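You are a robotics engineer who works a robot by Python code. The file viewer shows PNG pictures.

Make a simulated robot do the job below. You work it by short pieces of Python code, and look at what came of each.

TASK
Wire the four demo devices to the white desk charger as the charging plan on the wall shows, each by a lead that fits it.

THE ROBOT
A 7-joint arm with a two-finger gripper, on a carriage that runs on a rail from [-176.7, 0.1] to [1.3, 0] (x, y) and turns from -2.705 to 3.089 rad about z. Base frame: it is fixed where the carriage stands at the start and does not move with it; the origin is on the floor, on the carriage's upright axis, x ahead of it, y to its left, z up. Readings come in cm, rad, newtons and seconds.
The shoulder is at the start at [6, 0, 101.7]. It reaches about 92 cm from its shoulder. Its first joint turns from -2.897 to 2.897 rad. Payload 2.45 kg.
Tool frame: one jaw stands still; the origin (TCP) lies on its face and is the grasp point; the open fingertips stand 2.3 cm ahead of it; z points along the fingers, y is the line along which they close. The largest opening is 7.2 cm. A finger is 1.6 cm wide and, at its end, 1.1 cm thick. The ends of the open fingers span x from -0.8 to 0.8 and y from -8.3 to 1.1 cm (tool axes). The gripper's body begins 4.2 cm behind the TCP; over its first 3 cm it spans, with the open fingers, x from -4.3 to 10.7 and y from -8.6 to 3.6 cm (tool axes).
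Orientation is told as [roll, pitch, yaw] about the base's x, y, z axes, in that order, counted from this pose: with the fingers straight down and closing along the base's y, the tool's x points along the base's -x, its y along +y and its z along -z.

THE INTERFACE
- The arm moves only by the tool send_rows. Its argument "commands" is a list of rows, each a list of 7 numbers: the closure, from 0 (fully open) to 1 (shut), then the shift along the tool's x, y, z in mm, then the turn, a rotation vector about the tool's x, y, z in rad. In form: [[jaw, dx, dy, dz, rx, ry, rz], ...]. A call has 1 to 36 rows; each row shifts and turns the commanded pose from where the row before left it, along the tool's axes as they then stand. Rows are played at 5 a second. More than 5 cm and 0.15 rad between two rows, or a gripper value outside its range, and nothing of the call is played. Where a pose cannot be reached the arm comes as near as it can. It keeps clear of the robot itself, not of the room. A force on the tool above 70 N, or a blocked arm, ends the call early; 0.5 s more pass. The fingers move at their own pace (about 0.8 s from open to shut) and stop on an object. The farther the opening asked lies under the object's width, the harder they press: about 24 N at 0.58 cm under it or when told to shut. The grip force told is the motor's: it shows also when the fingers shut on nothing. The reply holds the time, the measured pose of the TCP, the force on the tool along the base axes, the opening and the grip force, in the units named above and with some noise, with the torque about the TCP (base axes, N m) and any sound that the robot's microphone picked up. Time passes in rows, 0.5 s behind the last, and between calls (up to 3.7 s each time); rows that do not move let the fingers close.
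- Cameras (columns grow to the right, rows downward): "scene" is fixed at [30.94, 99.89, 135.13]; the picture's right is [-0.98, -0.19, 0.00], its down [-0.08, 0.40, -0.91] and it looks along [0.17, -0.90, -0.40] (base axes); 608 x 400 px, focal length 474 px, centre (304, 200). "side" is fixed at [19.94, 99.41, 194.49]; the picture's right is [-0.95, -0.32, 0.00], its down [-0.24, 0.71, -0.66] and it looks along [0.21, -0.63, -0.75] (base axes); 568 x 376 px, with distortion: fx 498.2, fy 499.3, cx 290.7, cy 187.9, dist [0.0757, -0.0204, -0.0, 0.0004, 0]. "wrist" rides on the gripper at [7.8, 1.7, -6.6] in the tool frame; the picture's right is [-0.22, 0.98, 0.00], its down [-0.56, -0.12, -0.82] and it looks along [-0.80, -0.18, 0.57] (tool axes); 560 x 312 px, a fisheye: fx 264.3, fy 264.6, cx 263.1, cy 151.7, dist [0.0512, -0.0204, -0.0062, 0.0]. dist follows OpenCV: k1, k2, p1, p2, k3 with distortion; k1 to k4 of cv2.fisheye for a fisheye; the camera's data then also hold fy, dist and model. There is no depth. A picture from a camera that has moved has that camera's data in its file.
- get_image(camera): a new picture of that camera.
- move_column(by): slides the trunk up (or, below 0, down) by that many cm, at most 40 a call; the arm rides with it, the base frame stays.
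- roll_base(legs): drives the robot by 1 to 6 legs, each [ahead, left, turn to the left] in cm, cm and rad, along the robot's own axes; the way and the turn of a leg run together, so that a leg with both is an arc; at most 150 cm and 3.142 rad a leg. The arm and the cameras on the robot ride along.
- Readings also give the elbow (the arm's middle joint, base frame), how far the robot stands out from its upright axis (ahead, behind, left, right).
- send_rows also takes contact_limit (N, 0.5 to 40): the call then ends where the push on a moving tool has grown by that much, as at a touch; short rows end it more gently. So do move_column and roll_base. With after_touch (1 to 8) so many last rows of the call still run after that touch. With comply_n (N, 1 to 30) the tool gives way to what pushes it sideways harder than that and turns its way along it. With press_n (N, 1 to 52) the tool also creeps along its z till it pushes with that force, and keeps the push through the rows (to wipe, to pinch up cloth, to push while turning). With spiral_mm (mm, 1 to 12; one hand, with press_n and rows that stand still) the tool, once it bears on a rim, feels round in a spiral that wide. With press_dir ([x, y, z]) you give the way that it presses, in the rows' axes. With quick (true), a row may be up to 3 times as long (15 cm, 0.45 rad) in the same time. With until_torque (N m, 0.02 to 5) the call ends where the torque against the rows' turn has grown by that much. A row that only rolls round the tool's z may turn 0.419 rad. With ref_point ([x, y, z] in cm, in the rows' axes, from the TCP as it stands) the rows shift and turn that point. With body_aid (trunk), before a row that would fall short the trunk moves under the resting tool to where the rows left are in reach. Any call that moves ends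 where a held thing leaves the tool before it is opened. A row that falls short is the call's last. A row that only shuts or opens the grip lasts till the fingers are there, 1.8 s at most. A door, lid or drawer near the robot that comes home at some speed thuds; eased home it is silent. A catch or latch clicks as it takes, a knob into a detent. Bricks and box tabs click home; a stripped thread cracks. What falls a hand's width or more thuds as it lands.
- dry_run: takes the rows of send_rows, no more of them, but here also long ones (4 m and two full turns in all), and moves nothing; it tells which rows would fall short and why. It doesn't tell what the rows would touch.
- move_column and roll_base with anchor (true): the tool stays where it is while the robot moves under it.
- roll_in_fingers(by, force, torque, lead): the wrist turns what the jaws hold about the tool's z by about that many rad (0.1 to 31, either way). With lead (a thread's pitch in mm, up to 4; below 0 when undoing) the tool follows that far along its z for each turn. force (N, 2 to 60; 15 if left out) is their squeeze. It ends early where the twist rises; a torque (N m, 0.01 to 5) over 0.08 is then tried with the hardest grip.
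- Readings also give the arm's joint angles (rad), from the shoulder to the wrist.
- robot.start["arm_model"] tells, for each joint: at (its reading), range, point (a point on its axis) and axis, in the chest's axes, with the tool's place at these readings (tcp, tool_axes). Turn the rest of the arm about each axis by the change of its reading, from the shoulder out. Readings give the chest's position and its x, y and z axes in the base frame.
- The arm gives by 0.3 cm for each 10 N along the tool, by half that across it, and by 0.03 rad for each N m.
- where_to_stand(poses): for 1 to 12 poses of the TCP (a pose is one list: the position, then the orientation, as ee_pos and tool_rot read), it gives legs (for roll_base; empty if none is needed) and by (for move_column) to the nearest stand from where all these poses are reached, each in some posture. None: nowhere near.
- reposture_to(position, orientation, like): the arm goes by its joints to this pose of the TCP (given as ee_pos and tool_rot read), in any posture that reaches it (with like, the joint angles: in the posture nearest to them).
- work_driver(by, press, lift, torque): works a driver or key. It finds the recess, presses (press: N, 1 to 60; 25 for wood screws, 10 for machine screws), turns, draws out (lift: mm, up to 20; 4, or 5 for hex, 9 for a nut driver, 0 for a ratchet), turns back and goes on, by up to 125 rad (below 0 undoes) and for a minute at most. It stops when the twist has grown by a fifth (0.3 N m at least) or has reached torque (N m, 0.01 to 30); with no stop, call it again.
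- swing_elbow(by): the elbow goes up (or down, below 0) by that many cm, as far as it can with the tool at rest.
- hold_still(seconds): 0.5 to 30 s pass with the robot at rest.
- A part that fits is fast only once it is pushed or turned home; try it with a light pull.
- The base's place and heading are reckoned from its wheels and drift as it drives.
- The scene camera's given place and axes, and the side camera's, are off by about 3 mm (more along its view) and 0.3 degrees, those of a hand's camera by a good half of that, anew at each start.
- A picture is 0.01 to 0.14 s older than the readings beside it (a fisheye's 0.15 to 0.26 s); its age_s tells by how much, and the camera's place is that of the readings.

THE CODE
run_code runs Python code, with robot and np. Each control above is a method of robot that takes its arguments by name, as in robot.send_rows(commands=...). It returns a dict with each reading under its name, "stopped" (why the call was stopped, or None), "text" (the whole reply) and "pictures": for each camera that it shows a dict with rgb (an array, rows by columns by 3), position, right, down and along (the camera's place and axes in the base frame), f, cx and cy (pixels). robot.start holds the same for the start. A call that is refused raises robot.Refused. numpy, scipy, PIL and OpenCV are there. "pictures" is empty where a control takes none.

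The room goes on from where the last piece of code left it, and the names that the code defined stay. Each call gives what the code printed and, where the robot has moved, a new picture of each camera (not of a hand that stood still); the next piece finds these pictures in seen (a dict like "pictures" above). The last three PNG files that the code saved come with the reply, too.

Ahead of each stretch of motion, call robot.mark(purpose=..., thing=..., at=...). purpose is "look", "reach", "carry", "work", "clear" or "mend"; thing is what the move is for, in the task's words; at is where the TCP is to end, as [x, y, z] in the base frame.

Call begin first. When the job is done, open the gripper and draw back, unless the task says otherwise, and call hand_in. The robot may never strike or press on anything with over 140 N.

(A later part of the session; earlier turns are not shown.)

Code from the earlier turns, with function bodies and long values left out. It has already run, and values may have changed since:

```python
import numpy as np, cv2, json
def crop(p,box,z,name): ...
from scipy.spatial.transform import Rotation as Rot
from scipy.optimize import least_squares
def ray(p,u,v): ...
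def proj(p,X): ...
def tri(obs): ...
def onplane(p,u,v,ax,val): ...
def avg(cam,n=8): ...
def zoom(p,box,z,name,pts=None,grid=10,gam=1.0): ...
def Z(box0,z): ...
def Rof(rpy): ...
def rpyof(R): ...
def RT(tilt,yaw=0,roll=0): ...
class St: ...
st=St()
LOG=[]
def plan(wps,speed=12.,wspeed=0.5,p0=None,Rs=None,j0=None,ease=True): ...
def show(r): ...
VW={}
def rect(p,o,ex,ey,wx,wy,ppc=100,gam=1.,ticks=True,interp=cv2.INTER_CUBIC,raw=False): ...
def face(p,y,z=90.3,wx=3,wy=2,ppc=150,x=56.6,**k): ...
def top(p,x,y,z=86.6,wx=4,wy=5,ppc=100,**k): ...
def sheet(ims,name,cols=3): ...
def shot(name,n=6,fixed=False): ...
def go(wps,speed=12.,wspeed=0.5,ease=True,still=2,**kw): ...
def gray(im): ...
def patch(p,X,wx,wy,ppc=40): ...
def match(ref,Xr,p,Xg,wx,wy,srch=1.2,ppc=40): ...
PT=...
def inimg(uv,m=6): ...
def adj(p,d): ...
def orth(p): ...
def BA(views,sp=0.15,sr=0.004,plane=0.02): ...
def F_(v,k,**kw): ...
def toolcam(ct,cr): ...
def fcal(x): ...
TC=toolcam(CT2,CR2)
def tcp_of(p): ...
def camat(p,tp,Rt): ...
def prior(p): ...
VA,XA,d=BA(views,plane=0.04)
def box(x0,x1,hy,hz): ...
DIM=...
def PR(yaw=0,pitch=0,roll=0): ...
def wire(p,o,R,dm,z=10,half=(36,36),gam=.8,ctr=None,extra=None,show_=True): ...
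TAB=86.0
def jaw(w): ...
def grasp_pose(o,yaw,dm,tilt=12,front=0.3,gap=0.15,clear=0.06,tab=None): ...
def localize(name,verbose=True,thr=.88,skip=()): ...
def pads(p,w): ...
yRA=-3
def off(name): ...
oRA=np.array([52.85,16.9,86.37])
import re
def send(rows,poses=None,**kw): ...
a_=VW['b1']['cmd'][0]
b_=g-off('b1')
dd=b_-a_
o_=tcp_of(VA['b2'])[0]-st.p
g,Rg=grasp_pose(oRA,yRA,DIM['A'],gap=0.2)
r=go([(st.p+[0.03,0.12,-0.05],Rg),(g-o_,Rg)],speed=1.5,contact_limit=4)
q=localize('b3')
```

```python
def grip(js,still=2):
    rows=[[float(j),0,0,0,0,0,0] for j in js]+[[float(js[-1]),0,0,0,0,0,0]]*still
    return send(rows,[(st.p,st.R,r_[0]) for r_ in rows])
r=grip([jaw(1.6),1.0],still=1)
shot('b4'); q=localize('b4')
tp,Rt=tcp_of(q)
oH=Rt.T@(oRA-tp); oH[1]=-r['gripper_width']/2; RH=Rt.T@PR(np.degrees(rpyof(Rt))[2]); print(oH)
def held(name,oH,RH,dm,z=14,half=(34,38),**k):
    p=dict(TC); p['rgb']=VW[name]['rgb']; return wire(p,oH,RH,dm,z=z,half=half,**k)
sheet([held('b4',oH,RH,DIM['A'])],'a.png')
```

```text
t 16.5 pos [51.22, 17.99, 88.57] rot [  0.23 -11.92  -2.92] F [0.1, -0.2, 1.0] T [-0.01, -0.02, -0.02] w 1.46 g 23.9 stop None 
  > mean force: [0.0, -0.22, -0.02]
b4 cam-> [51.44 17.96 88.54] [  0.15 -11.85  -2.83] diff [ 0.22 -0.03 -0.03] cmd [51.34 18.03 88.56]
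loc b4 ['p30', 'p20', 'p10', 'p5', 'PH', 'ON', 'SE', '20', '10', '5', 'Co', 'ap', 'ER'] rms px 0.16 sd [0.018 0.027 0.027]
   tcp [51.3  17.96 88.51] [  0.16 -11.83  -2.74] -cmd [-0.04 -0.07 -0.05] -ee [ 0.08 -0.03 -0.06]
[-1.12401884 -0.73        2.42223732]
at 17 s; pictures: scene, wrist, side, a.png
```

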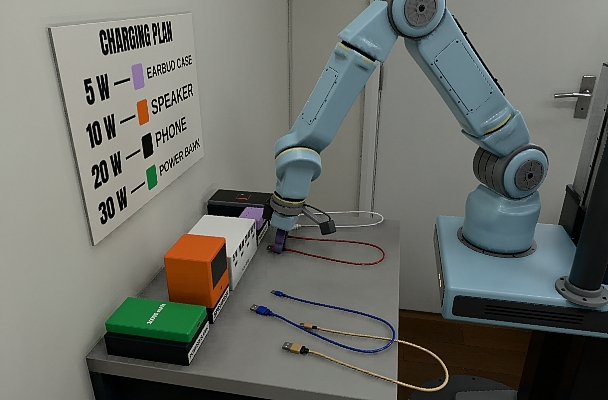

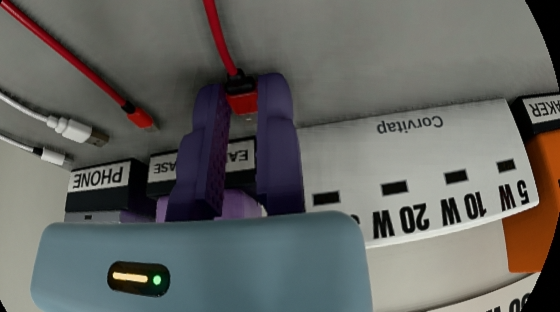

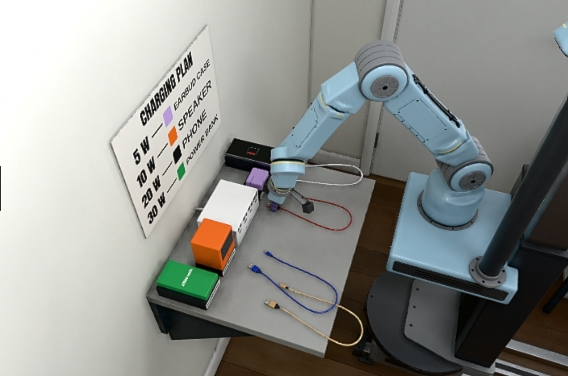

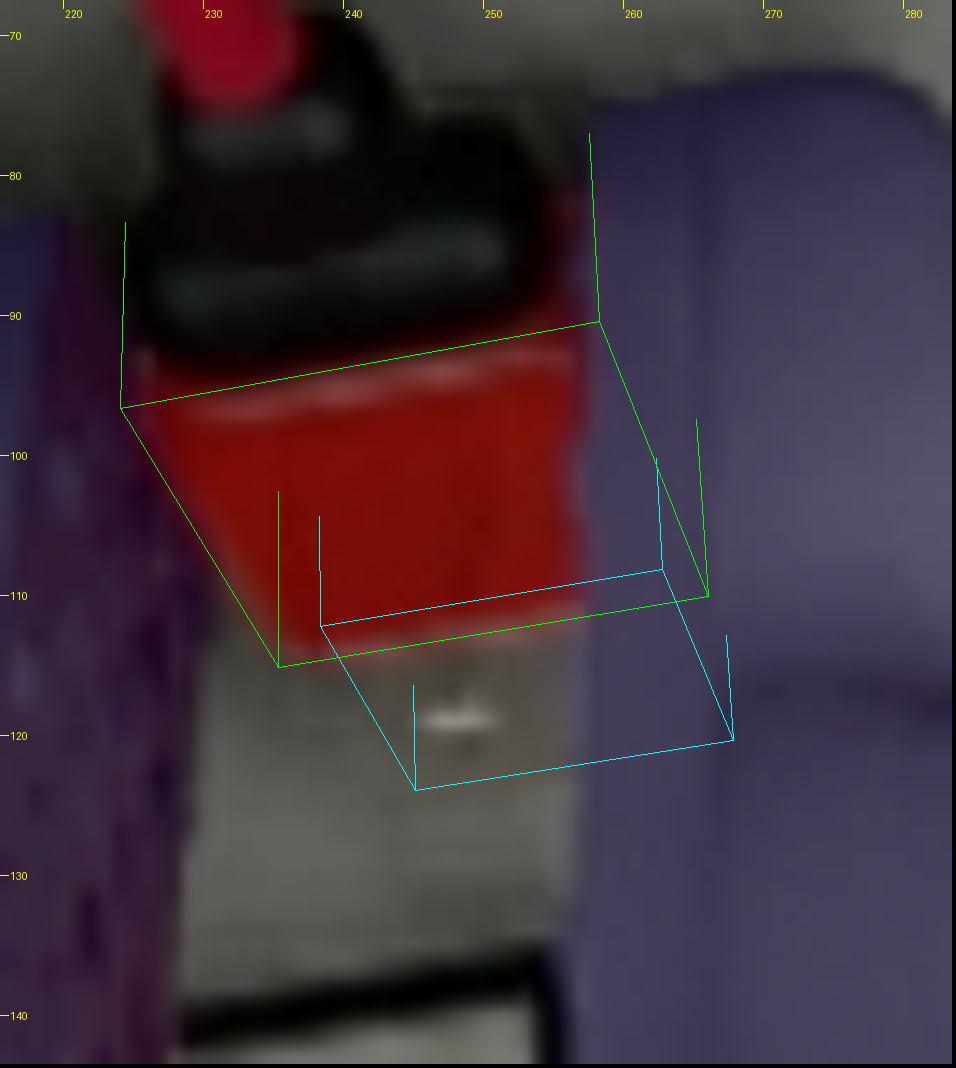

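```python
def portc(p,X,wx,wy):
    ppc=100; I=gray(rect(p,X,(0,-1,0),(0,0,-1),wx,wy,ppc,raw=True))
    bg=np.median(np.r_[I[:4].ravel(),I[-4:].ravel(),I[:,:4].ravel(),I[:,-4:].ravel()]); lo=np.percentile(I,4)
    m=(I<(bg+lo)/2).astype(np.uint8); n,lab,stt,cen=cv2.connectedComponentsWithStats(m); k=lab[I.shape[0]//2,I.shape[1]//2]
    c=cen[k]; mm=lab==k
    return np.array(X)+[0,-((c[0]+.5)/ppc-wx/2),-((c[1]+.5)/ppc-wy/2)],mm[int(c[1])-5:int(c[1])+6].sum(1).mean()/ppc,mm[:,int(c[0])-10:int(c[0])+11].sum(0).mean()/ppc
PORT={}
for k in list(PT)[:8]:
    v=PT[k]; PORT[k],w_,h_=portc(VA[v[0]],XA[k],v[3]-.2,v[4]-.15); print(k,PORT[k].round(3),round(w_,3),round(h_,3))
def tcp_for(port,gap,oH,RH,dm,Rp=np.eye(3)):
    R=Rp@RH.T; o=np.array(port)-Rp[:,0]*(gap+dm['L']); return o-R@oH,R
t_,R_=tcp_for(PORT['p20'],0.5,oH,RH,DIM['A']); print(t_,np.degrees(rpyof(R_)))
robot.mark(purpose='carry',thing='USB-A plug of the red lead to the 20 W port',at=list(t_))
r=go([(st.p+[-0.2,0.2,1.5],None),(t_+[-1.0,-1.5,0],R_),(t_,R_)],speed=7)
shot('b5'); q=localize('b5')
def tipstate(name,port,oH,RH,dm):
    tp,Rt=tcp_of(VA[name]); Rp=Rt@RH; tip=tp+Rt@oH+Rp[:,0]*dm['L']
    print('tip - port',(tip-port).round(3),'plug rpy',Rot.from_matrix(Rp).as_euler('xyz',degrees=True).round(2)); return tip-port
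def portloop(k,w_=1.27,h_=.53): return [PORT[k]+[0,a*w_/2,b*h_/2] for a,b in[(-1,-1),(1,-1),(1,1),(-1,1),(-1,-1)]]
def look(name,k,oH,RH,dm,wh=(1.27,.53),z=12,gam=.7):
    q=VA[name]; tp,Rt=tcp_of(q)
    a=dict(z=z,half=(28,38),gam=gam)
    sheet([wire(q,tp+Rt@oH,Rt@RH,dm,extra=[portloop(k,*wh)],**a),wire(q,tp+Rt@oH,Rt@RH,dm,show_=False,**a)],'a.png')
    return tipstate(name,PORT[k],oH,RH,dm)
e=look('b5','p20',oH,RH,DIM['A'])
```

```text
phone [56.179  2.945 90.461] 0.855 0.274
ear [56.227 12.431 90.437] 0.805 0.277
p30 [56.222 20.027 90.439] 1.353 0.593
p20 [56.225 23.631 90.437] 1.361 0.596
p10 [56.24  27.243 90.43 ] 1.365 0.59
p5 [56.249 30.861 90.423] 1.355 0.59
spk [56.18  38.407 90.445] 0.609 0.582
pb [56.224 47.869 90.428] 0.826 0.292
[52.9277646  24.35403148 92.57967764] [ 1.57036807e-01 -1.18343676e+01  9.69075255e-16]
t 18.9 pos [52.98, 24.34, 92.59] rot [  0.23 -11.92  -0.23] F [0.9, -0.8, -0.6] T [-0.02, -0.03, -0.03] w 1.46 g 24.0 stop None 
  > mean force: [-0.03, -0.14, -0.17]
b5 cam-> [53.02 24.32 92.57] [  0.12 -11.87  -0.1 ] diff [ 0.04 -0.02 -0.02] cmd [52.93 24.35 92.58]
loc b5 ['phone', 'ear', 'p10', 'p5', 'spk', 'PH', 'ON', 'EA', 'UD', 'SE', '10', '5', 'Co', 'SP', 'AK', 'ER'] rms px 0.14 sd [0.023 0.02  0.025]
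   tcp [52.93 24.34 92.6 ] [  0.09 -11.82  -0.03] -cmd [-0.   -0.02  0.02] -ee [-0.05 -0.    0.01]
tip - port [-0.503 -0.022  0.018] plug rpy [-0.06  0.01 -0.05]
at 19 s; pictures: scene, wrist, side, a.png
```

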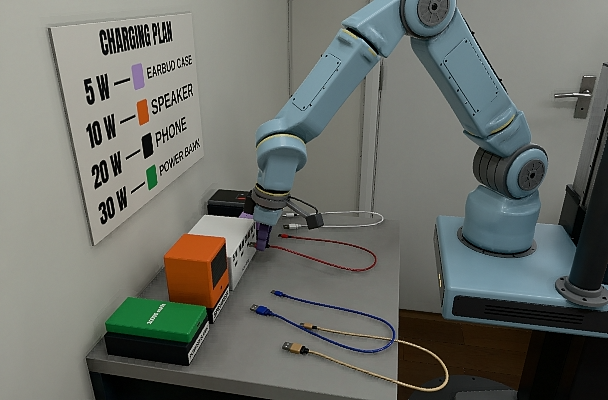

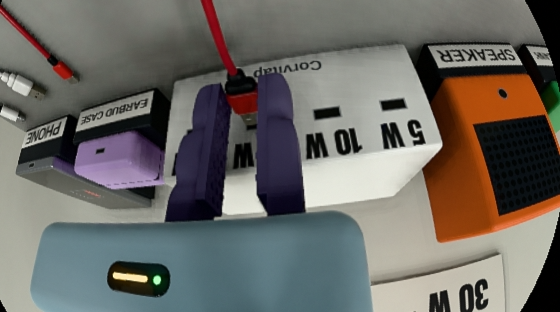

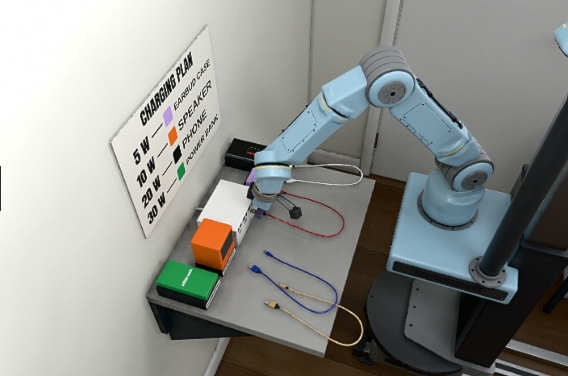

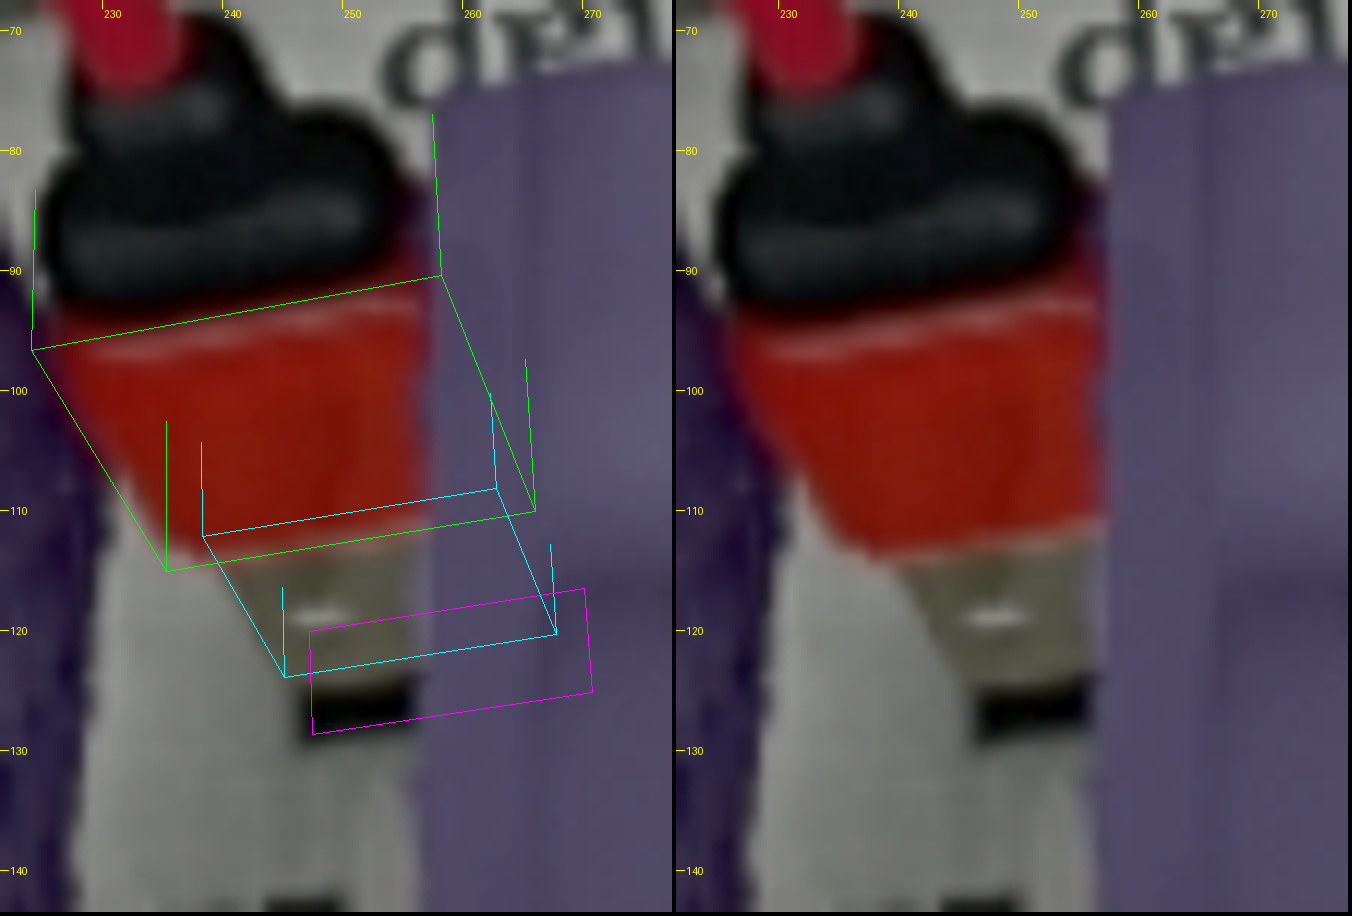

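```python
robot.mark(purpose='work',thing='press the red USB-A plug into the 20 W port',at=list(st.p+[1.7,0,0]))
r=go([(st.p+[0.3,0.02,-0.045],None),(st.p+[1.75,0.02,-0.045],None)],speed=0.8,ease=False,contact_limit=6)
shot('b6'); q=localize('b6'); e=look('b6','p20',oH,RH,DIM['A'])
```

```text
t 21.3 pos [53.91, 24.51, 92.77] rot [  0.17 -11.57  -0.29] F [-0.7, -0.2, -0.4] T [0.0, 0.0, 0.0] w 1.46 g 24.2 stop stopped in row 9: the force on the tool changed by as much as was asked; the commanded pose now lies on the row's line, as far along as the tool got 
b6 cam-> [53.92 24.36 92.75] [  0.16 -11.48  -0.26] diff [ 0.01 -0.15 -0.02] cmd [53.91 24.37 92.53]
loc b6 ['phone', 'ear', 'p10', 'p5', 'spk', 'PH', 'ON', 'EA', 'UD', 'SE', '10', '5', 'Co', 'ap', 'SP', 'AK', 'ER'] rms px 0.16 sd [0.023 0.018 0.023]
   tcp [53.87 24.41 92.65] [  0.1  -11.42  -0.11] -cmd [-0.04  0.04  0.11] -ee [-0.04 -0.1  -0.12]
tip - port [0.43  0.052 0.047] plug rpy [-0.06  0.41 -0.12]
at 21 s; pictures: scene, wrist, side, a.png
```

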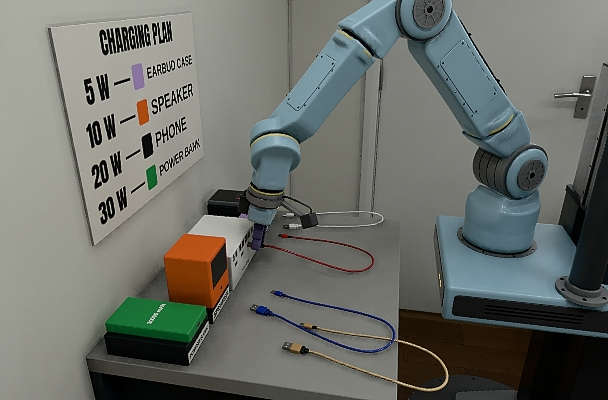

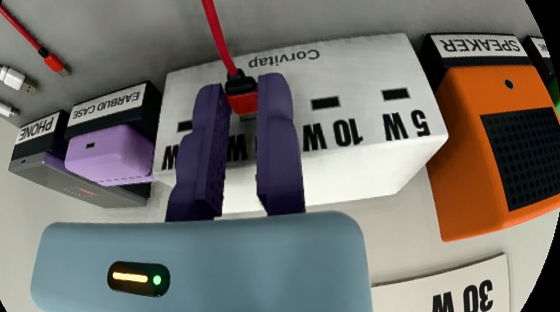

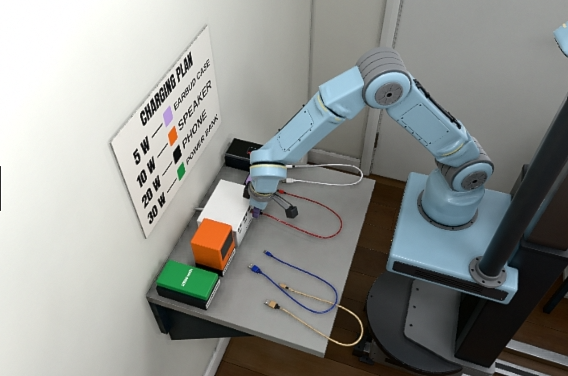

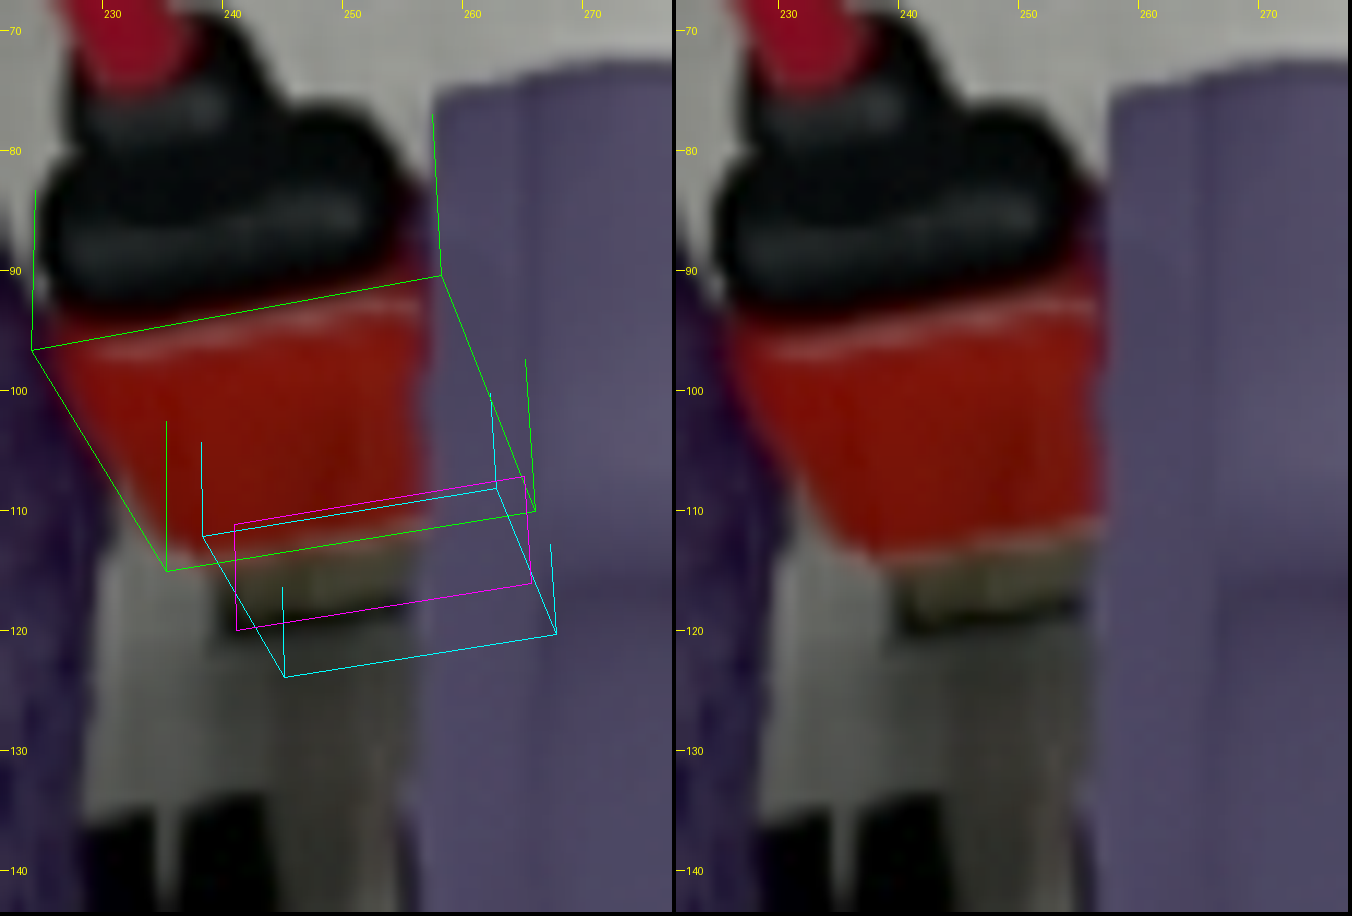

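```python
r=go([(st.p+[1.0,-0.02,-0.04],None)],speed=0.8,ease=False,contact_limit=20)
shot('b7'); q=localize('b7'); e=look('b7','p20',oH,RH,DIM['A']); print(r['text'])
```

```text
t 23.2 pos [54.4, 24.33, 92.68] rot [  0.23 -11.34  -0.29] F [-13.8, 0.2, 1.0] T [-0.03, 0.25, -0.08] w 1.46 g 23.9 stop None 
  > mean force: [-13.0, 0.43, 1.58]
  > heard: snap
b7 cam-> [54.64 24.38 92.64] [  0.24 -11.3   -0.24] diff [ 0.24  0.05 -0.04] cmd [54.91 24.35 92.49]
loc b7 ['phone', 'ear', 'p10', 'p5', 'spk', 'PH', 'ON', 'EA', 'UD', 'SE', '30W', '10', '5', 'Co', 'ap', 'SP', 'AK', 'ER'] rms px 0.18 sd [0.021 0.016 0.022]
   tcp [54.48 24.41 92.65] [  0.15 -11.24  -0.16] -cmd [-0.43  0.06  0.15] -ee [ 0.08  0.08 -0.03]
tip - port [1.031 0.052 0.04 ] plug rpy [-0.01  0.59 -0.17]
clock: 23.2
ee_pos: [54.4, 24.33, 92.68]
tool_rot: [0.004, -0.198, -0.005]
ft_force: [-13.8, 0.2, 1.0]
mean force: [-13.0, 0.43, 1.58]
torque: [-0.03, 0.25, -0.08]
gripper_width: 1.46
grip_force: 23.9
joint angles: [-0.541, 0.628, -0.063, 1.796, -0.265, 0.634, 0.421]
elbow: [29.07, 13.65, 132.12]
joints allow a turn about the tool's z of: [4.712, -4.014]
trunk travel left (down, up): [-50.0, 9.0]
robot x, y, heading: [-0.02, -0.02, 0.005]
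stands out: [57.7, 197.7, 30.5, 21.9]
chest position: [-0.04, -0.0, 101.63]
chest axes: [[1.0, 0.0001, 0.001], [-0.0001, 1.0, 0.0], [-0.001, 0.0, 1.0]]
heard: snap
at 23 s; pictures: scene, wrist, side, a.png
```

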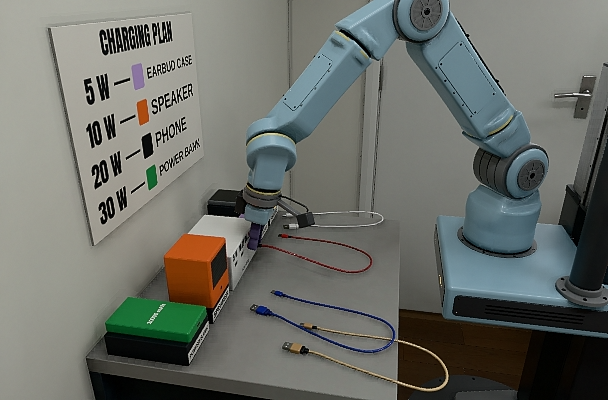

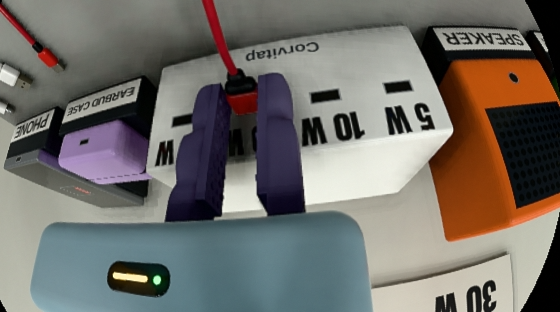

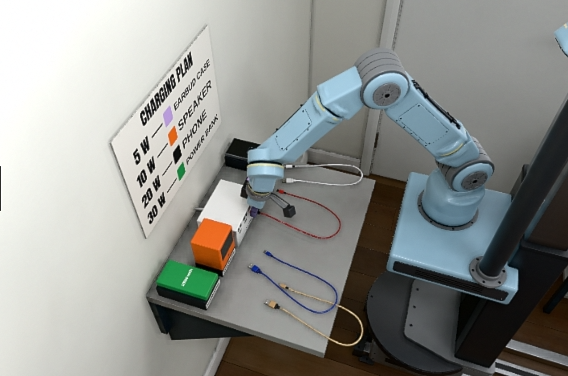

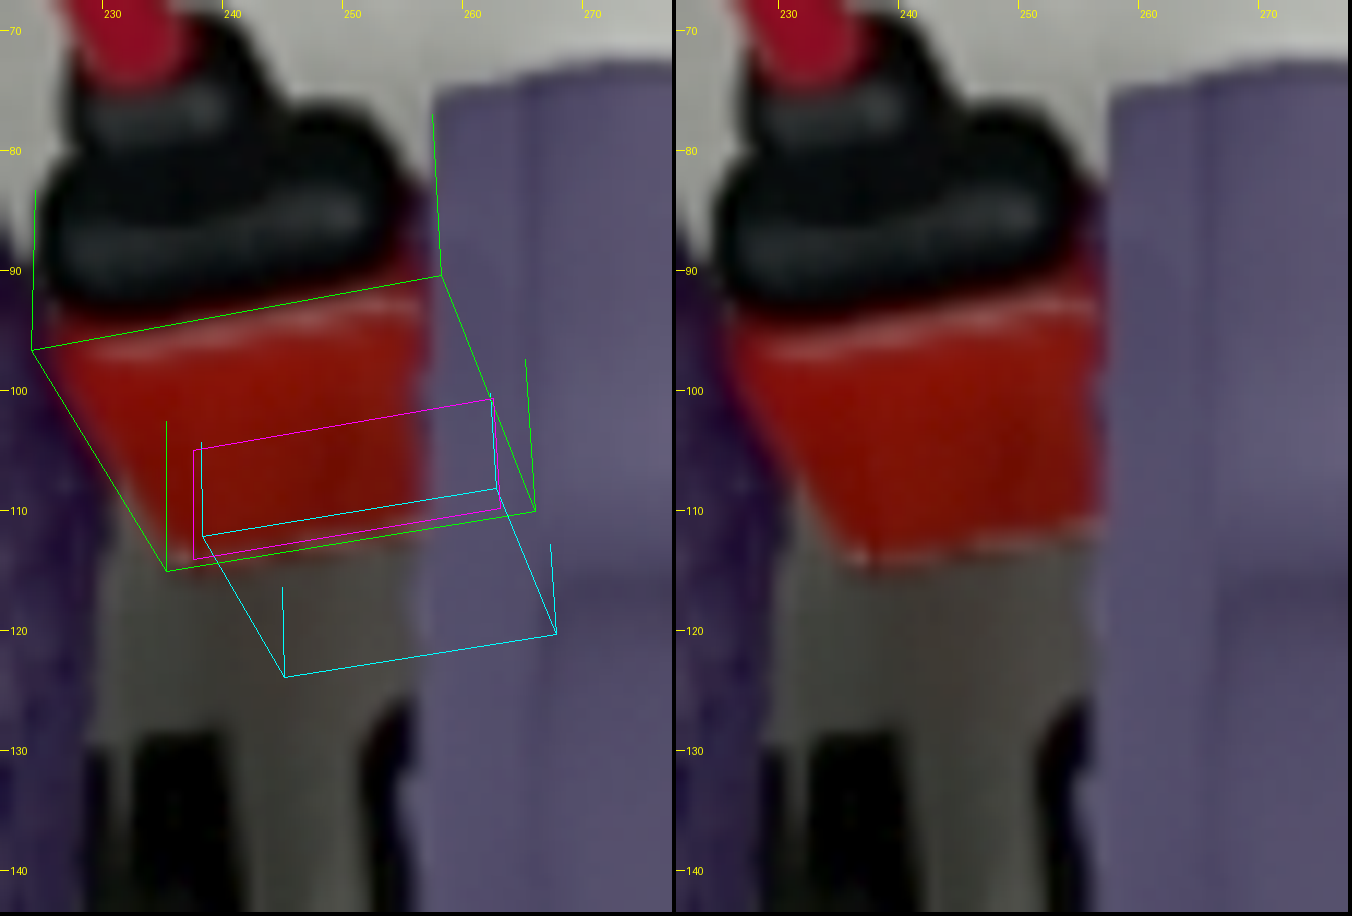

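```python
r=go([(st.p+[0.2,0,0],None)],speed=1,ease=False,contact_limit=12)
shot('b8',n=3); q=localize('b8'); tipstate('b8',PORT['p20'],oH,RH,DIM['A'])
robot.mark(purpose='work',thing='light pull on the red USB-A plug',at=list(tcp_of(q)[0]-[0.1,0,0]))
xs=tcp_of(q)[0][0]
r=go([(np.array([xs-0.17,st.p[1]+0.02,st.p[2]+0.05]),None)],speed=1.5,ease=False)
shot('b9',n=3); q=localize('b9'); tipstate('b9',PORT['p20'],oH,RH,DIM['A'])
```

```text
t 24.2 pos [54.41, 24.34, 92.68] rot [  0.17 -11.34  -0.34] F [-15.3, -1.6, 3.6] T [-0.02, 0.29, -0.11] w 1.46 g 23.4 stop None 
  > mean force: [-15.87, 0.04, 3.8]
b8 cam-> [54.65 24.39 92.64] [  0.21 -11.26  -0.3 ] diff [ 0.24  0.05 -0.04] cmd [55.11 24.35 92.49]
loc b8 ['phone', 'ear', 'p10', 'p5', 'spk', 'PH', 'ON', 'EA', 'UD', 'SE', '30W', '10', '5', 'Co', 'ap', 'SP', 'AK', 'ER'] rms px 0.18 sd [0.021 0.016 0.022]
   tcp [54.49 24.42 92.65] [  0.13 -11.19  -0.24] -cmd [-0.62  0.06  0.15] -ee [ 0.08  0.08 -0.03]
tip - port [1.035 0.052 0.038] plug rpy [-0.02  0.64 -0.24]
t 25.3 pos [54.38, 24.32, 92.66] rot [  0.29 -11.8    0.06] F [0.0, 0.0, -0.7] T [0.0, 0.03, -0.03] w 1.46 g 23.8 stop None 
  > mean force: [0.08, 0.1, -0.07]
b9 cam-> [54.6  24.38 92.59] [  0.21 -11.86   0.14] diff [ 0.22  0.06 -0.07] cmd [54.32 24.37 92.54]
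loc b9 ['phone', 'ear', 'p10', 'p5', 'spk', 'PH', 'ON', 'EA', 'UD', 'SE', '30W', '10', '5', 'Co', 'ap', 'SP', 'AK', 'ER'] rms px 0.18 sd [0.021 0.016 0.022]
   tcp [54.46 24.4  92.63] [  0.2  -11.79   0.2 ] -cmd [0.14 0.02 0.08] -ee [ 0.08  0.08 -0.03]
tip - port [1.032 0.054 0.046] plug rpy [0.04 0.04 0.21]
at 25 s; pictures: scene, wrist, side
```

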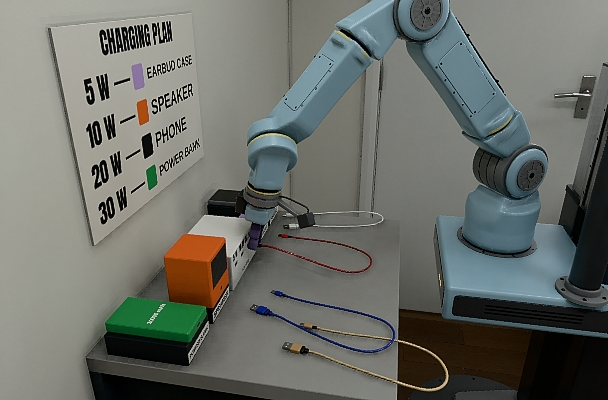

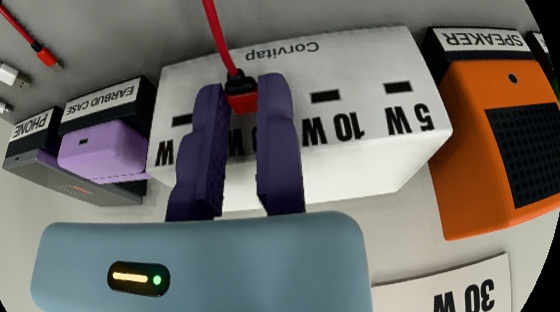

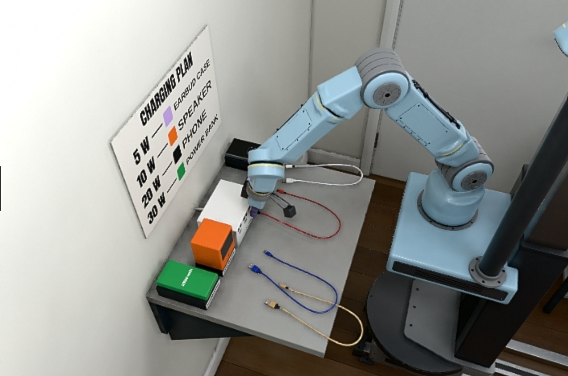

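```python
r=go([(st.p+[-0.15,0,0],None)],speed=1.5,ease=False)
shot('b10',n=3); q=localize('b10'); tipstate('b10',PORT['p20'],oH,RH,DIM['A'])
oBA=np.array([50.5,37.3,86.37])
sheet([wire(VA[v],oBA,PR(-20),DIM['A'],z=9,half=(30,34)) for v in['a3','a4']],'a.png')
```

```text
t 26.0 pos [54.37, 24.32, 92.65] rot [  0.34 -12.03   0.06] F [5.6, -1.0, -0.3] T [-0.01, -0.08, -0.01] w 1.46 g 24.2 stop None 
  > mean force: [5.19, -0.62, -1.09]
b10 cam-> [54.61 24.34 92.65] [  0.27 -12.09   0.2 ] diff [0.24 0.02 0.  ] cmd [54.17 24.37 92.54]
loc b10 ['phone', 'ear', 'p10', 'p5', 'spk', 'PH', 'ON', 'EA', 'UD', 'SE', '30W', '10', '5', 'Co', 'ap', 'SP', 'AK', 'ER'] rms px 0.18 sd [0.02  0.016 0.021]
   tcp [54.44 24.39 92.62] [  0.21 -12.04   0.24] -cmd [0.27 0.02 0.07] -ee [ 0.07  0.07 -0.03]
tip - port [1.028 0.054 0.048] plug rpy [ 0.05 -0.2   0.25]
at 26 s; pictures: scene, wrist, side, a.png
```

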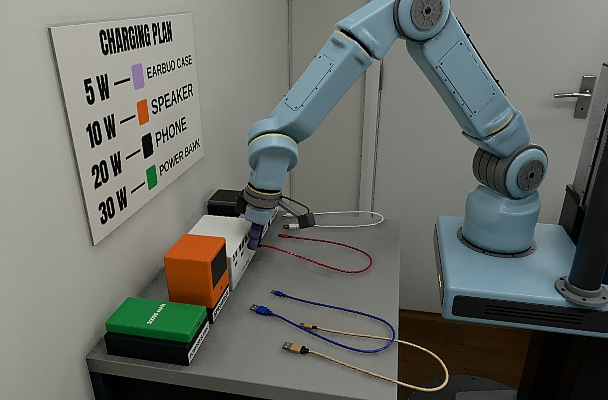

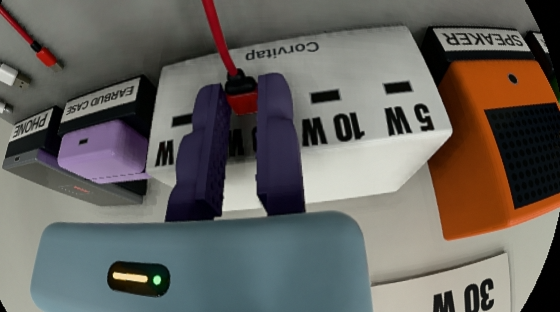

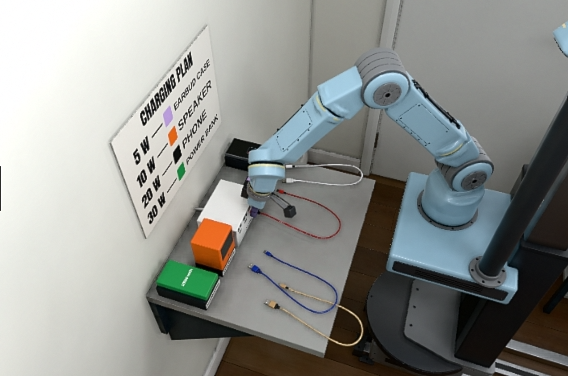

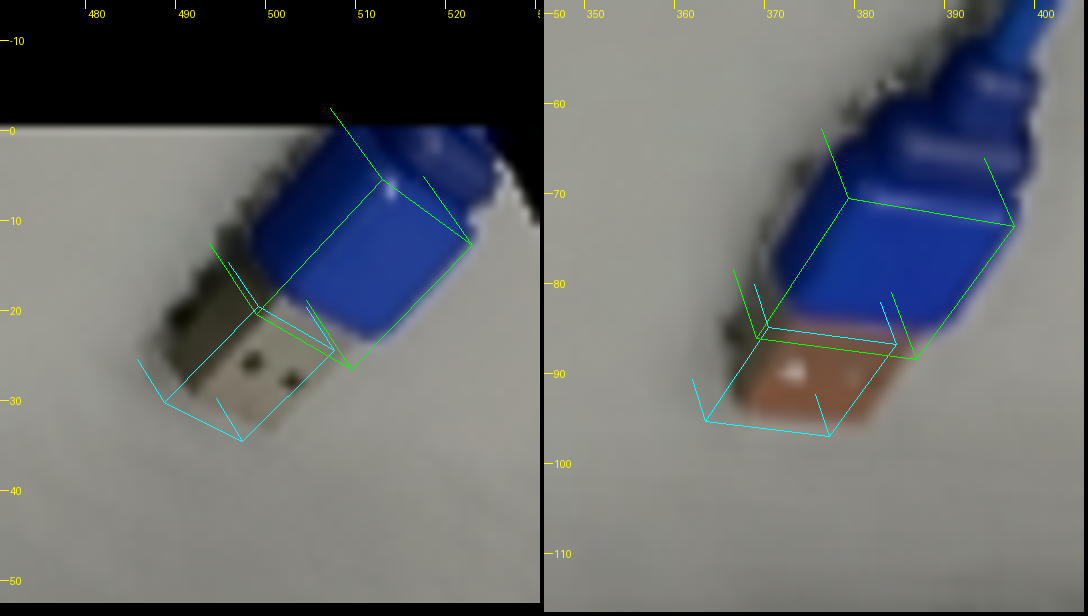

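```python
DIM['A'].update(L=1.27,bw=.75)
for v,uv in[('a3',(492,29.5)),('a3',(501,33.5)),('a4',(368.3,94.7)),('a4',(381.3,95.7))]: print(onplane(VA[v],*uv,2,86.6).round(2))
oBA=np.array([50.32,37.52,86.37]); yBA=-14
sheet([wire(VA[v],oBA,PR(yBA),DIM['A'],z=9,half=(30,34)) for v in['a3','a4']],'a.png')
```

```text
[51.32 36.59 86.6 ]
[51.69 37.74 86.6 ]
[51.41 36.7  86.6 ]
[51.73 37.76 86.6 ]
at 26 s; pictures: a.png
```

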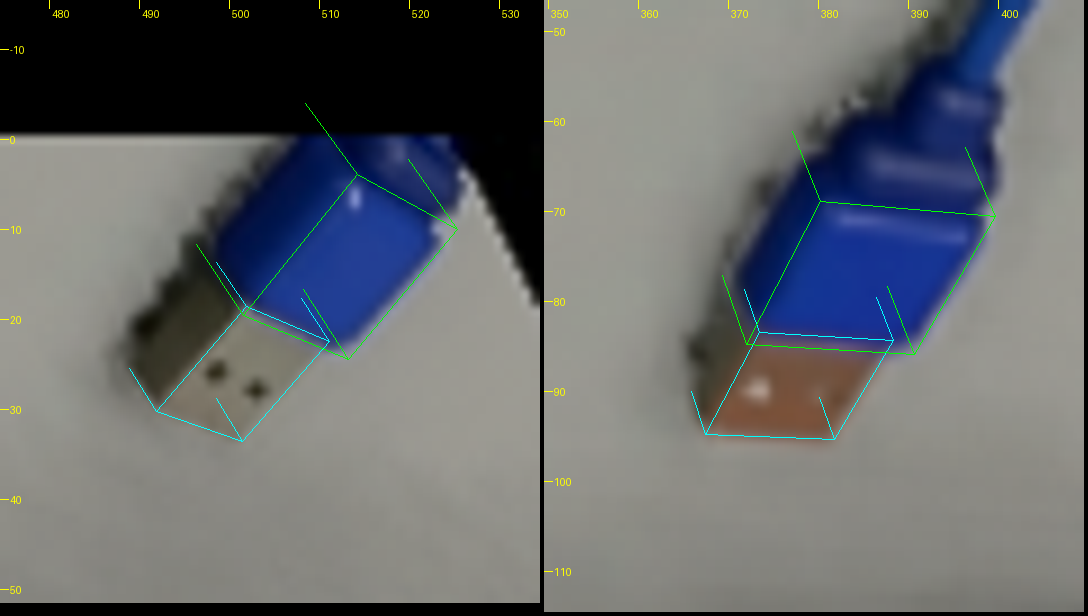

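```python
def release(wopen,relax=0.13,side=0.2):
    p=st.p+[relax,0,0]; R=st.R
    r0=[st.jaw]+list(R.T@(p-st.p)*10)+[0,0,0]
    rows=[r0,[jaw(wopen),0,0,0,0,0,0],[jaw(wopen),0,side*10,0,0,0,0]]
    p2=p+R[:,1]*side
    return send(rows,[(p,R,st.jaw),(p,R,jaw(wopen)),(p2,R,jaw(wopen))])
robot.mark(purpose='clear',thing='USB-A plug of the red lead',at=list(st.p+[-0.8,0.3,1.8]))
r=release(2.2)
yBA=-16
g,Rg=grasp_pose(oBA,yBA,DIM['A'],gap=0.25)
robot.mark(purpose='reach',thing='USB-A plug of the blue lead',at=list(g))
r=go([(st.p+[-0.6,0.1,1.7],None),(st.p+[-2.0,3.5,2.0],RT(12,-4)),(g+[-0.2,-1.5,2.4],RT(12,-15)),(g+[-0.15,0,1.3],Rg,jaw(2.3))],speed=10)
shot('c1',fixed=True); q=localize('c1')
sheet([wire(q,oBA,PR(yBA),DIM['A'],z=10,half=(50,45),extra=pads(q,q['w']))],'a.png')
```

```text
t 27.3 pos [54.36, 24.61, 92.72] rot [  0.34 -12.03   0.06] F [-0.1, 0.8, -0.4] T [0.02, 0.0, 0.03] w 2.19 g 0.0 stop None 
t 30.2 pos [48.96, 38.99, 89.92] rot [  0.06 -12.15 -15.7 ] F [-0.2, -0.9, 0.2] T [-0.05, 0.03, -0.02] w 2.3 g 0.1 stop None 
  > mean force: [0.4, -0.14, -0.13]
c1 cam-> [49.05 38.87 89.85] [  0.02 -12.04 -15.72] diff [ 0.09 -0.12 -0.07] cmd [48.95 38.91 89.78]
loc c1 ['ear', 'pb', 'SP', 'NK'] rms px 0.26 sd [0.057 0.041 0.04 ]
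   tcp [49.08 38.93 89.78] [-1.000e-02 -1.204e+01 -1.559e+01] -cmd [0.13 0.01 0.  ] -ee [ 0.12 -0.06 -0.14]
at 30 s; pictures: scene, wrist, side, a.png
```

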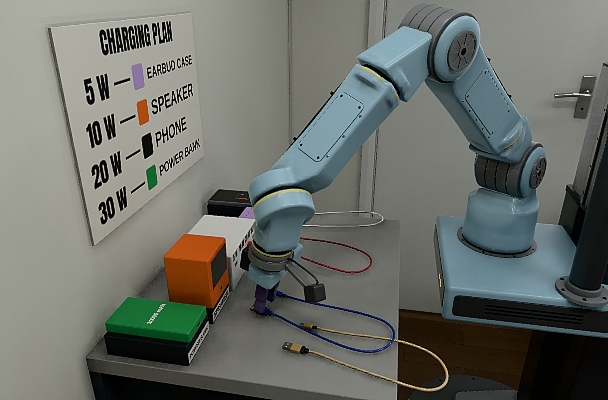

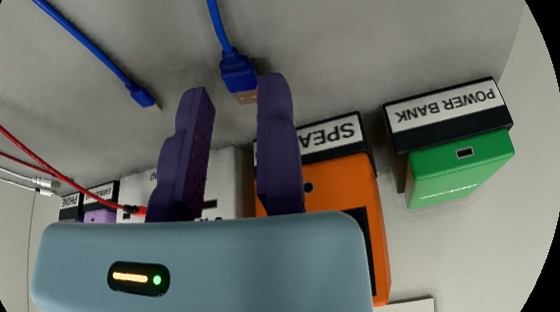

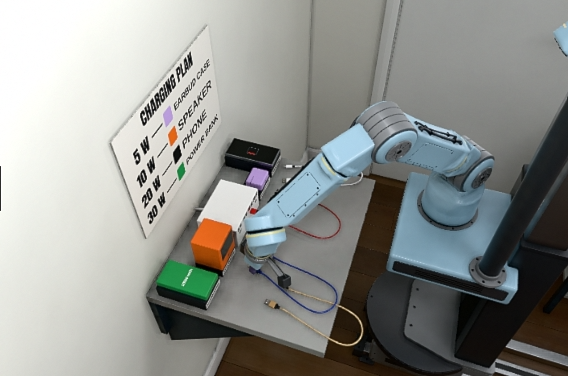

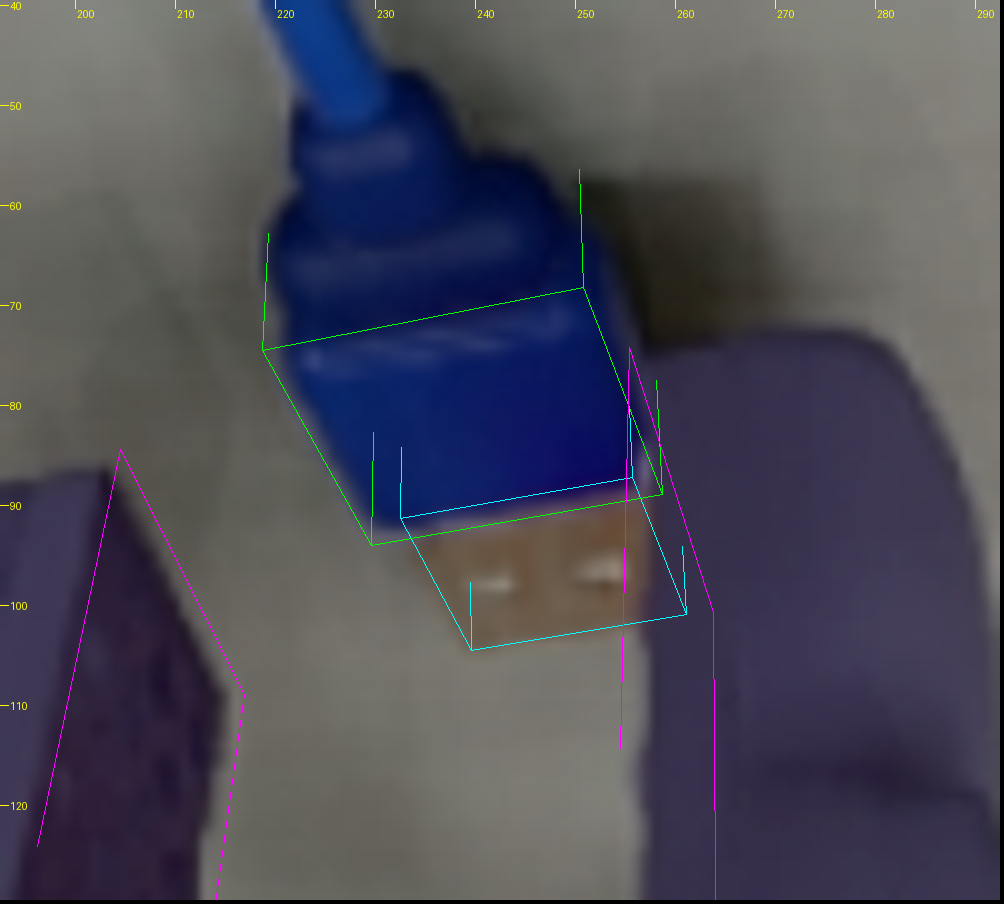

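```python
print('pb',portc(VA['c1'],PORT['pb'],1.6,.85))
r=go([(g-off('c1')*[0.7,1,1],Rg)],speed=2.0,contact_limit=4,still=0)
if not r['stopped']:
    r=grip([jaw(1.6),1.0],still=1)
shot('c2'); q=localize('c2'); print('want',g)
def inhand(name,o,w):
    tp,Rt=tcp_of(VA[name]); oH=Rt.T@(o-tp); oH[1]=-w/2; return oH,Rt.T@PR(np.degrees(rpyof(Rt))[2])
oH,RH=inhand('c2',oBA,r['gripper_width']); print(oH)
sheet([held('c2',oH,RH,DIM['A'])],'a.png')
```

```text
pb (array([56.22362011, 47.84248861, 90.44134444]), np.float64(0.87), np.float64(0.3))
t 31.5 pos [49.01, 39.02, 88.58] rot [  0.06 -12.15 -15.7 ] F [-0.3, 0.9, 0.1] T [0.0, 0.01, -0.02] w 2.3 g 0.0 stop None 
t 32.7 pos [49.01, 39.02, 88.59] rot [  0.06 -12.15 -15.7 ] F [-0.4, 0.6, 0.4] T [0.0, 0.03, -0.01] w 1.46 g 23.0 stop None 
  > mean force: [-0.04, 0.15, -0.09]
c2 cam-> [49.22 38.87 88.44] [ -0.02 -12.24 -15.71] diff [ 0.21 -0.15 -0.15] cmd [49.   38.9  88.47]
loc c2 ['pb', 'SP', 'NK'] rms px 0.27 sd [0.061 0.037 0.038]
   tcp [49.05 38.82 88.48] [ -0.08 -12.26 -15.71] -cmd [ 0.05 -0.07  0.01] -ee [ 0.04 -0.2  -0.11]
want [49.09538184 38.91145304 88.47606883]
[-1.09384729 -0.73        2.39754486]
at 33 s; pictures: scene, wrist, side, a.png
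```

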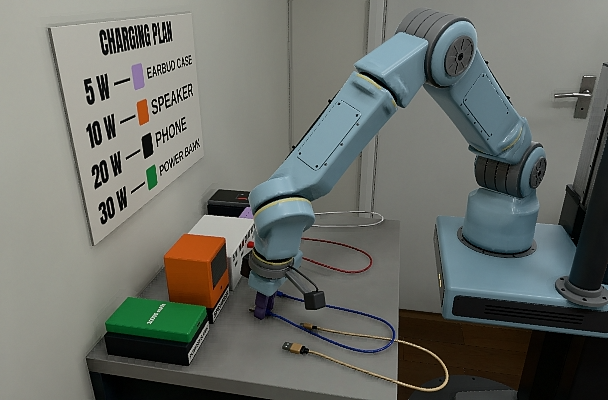

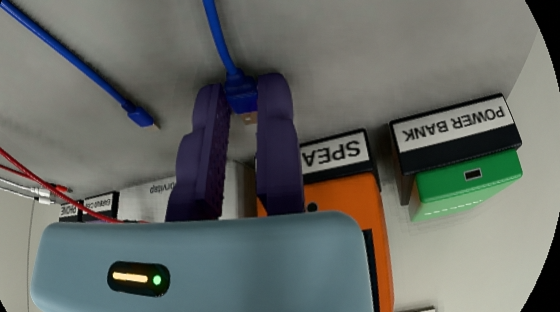

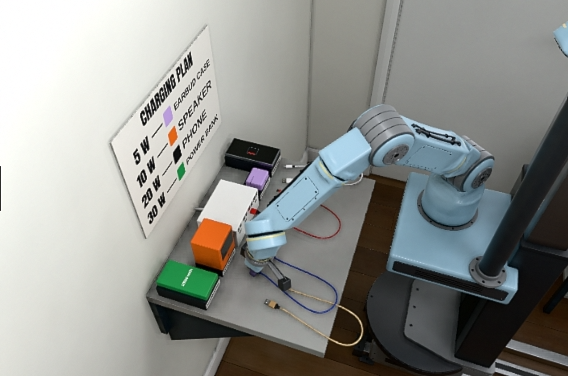

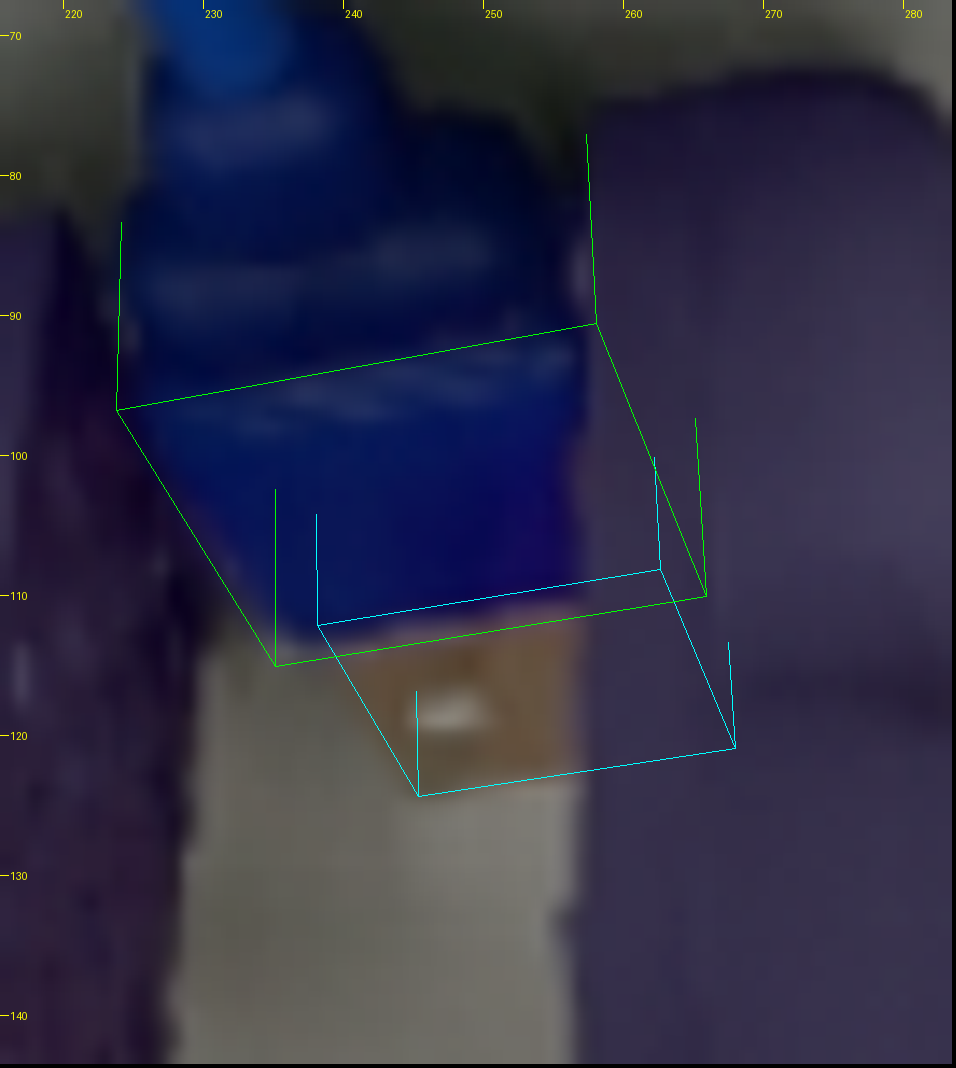

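```python
t_,R_=tcp_for(PORT['p30']+[0,0.03,0.0],0.45,oH,RH,DIM['A']); print(t_,np.degrees(rpyof(R_)))
robot.mark(purpose='carry',thing='USB-A plug of the blue lead to the 30 W port',at=list(t_))
r=go([(st.p+[0,-0.3,2.5],None),(np.array([50.2,33,94.3]),RT(12,-14)),(np.array([51.8,24.5,95.0]),RT(12,-6)),(t_+[-0.6,0.15,1.6],R_),(t_,R_)],speed=9)
shot('c3',fixed=True); q=localize('c3'); e=look('c3','p30',oH,RH,DIM['A'])
```

```text
[52.92440789 20.79067643 92.54840625] [-7.93544809e-02 -1.22557600e+01  7.46063706e-15]
t 36.6 pos [53.05, 20.83, 92.61] rot [ -0.06 -12.09   0.  ] F [0.0, 0.7, -0.3] T [-0.03, -0.02, 0.0] w 1.46 g 22.4 stop None 
  > mean force: [0.13, 0.25, 0.15]
c3 cam-> [53.07 20.78 92.55] [ -0.13 -11.98   0.19] diff [ 0.02 -0.05 -0.06] cmd [52.92 20.79 92.55]
loc c3 ['phone', 'ear', 'p10', 'p5', 'spk', 'PH', 'ON', 'EA', 'UD', 'SE', '30W', '20', '10', '5', 'Co', 'AK', 'ER'] rms px 0.15 sd [0.019 0.02  0.024]
   tcp [52.99 20.78 92.54] [ -0.16 -11.94   0.22] -cmd [ 0.06 -0.01 -0.01] -ee [-0.06 -0.05 -0.07]
tip - port [-0.397  0.023 -0.023] plug rpy [-0.08  0.32  0.2 ]
at 37 s; pictures: scene, wrist, side, a.png
```

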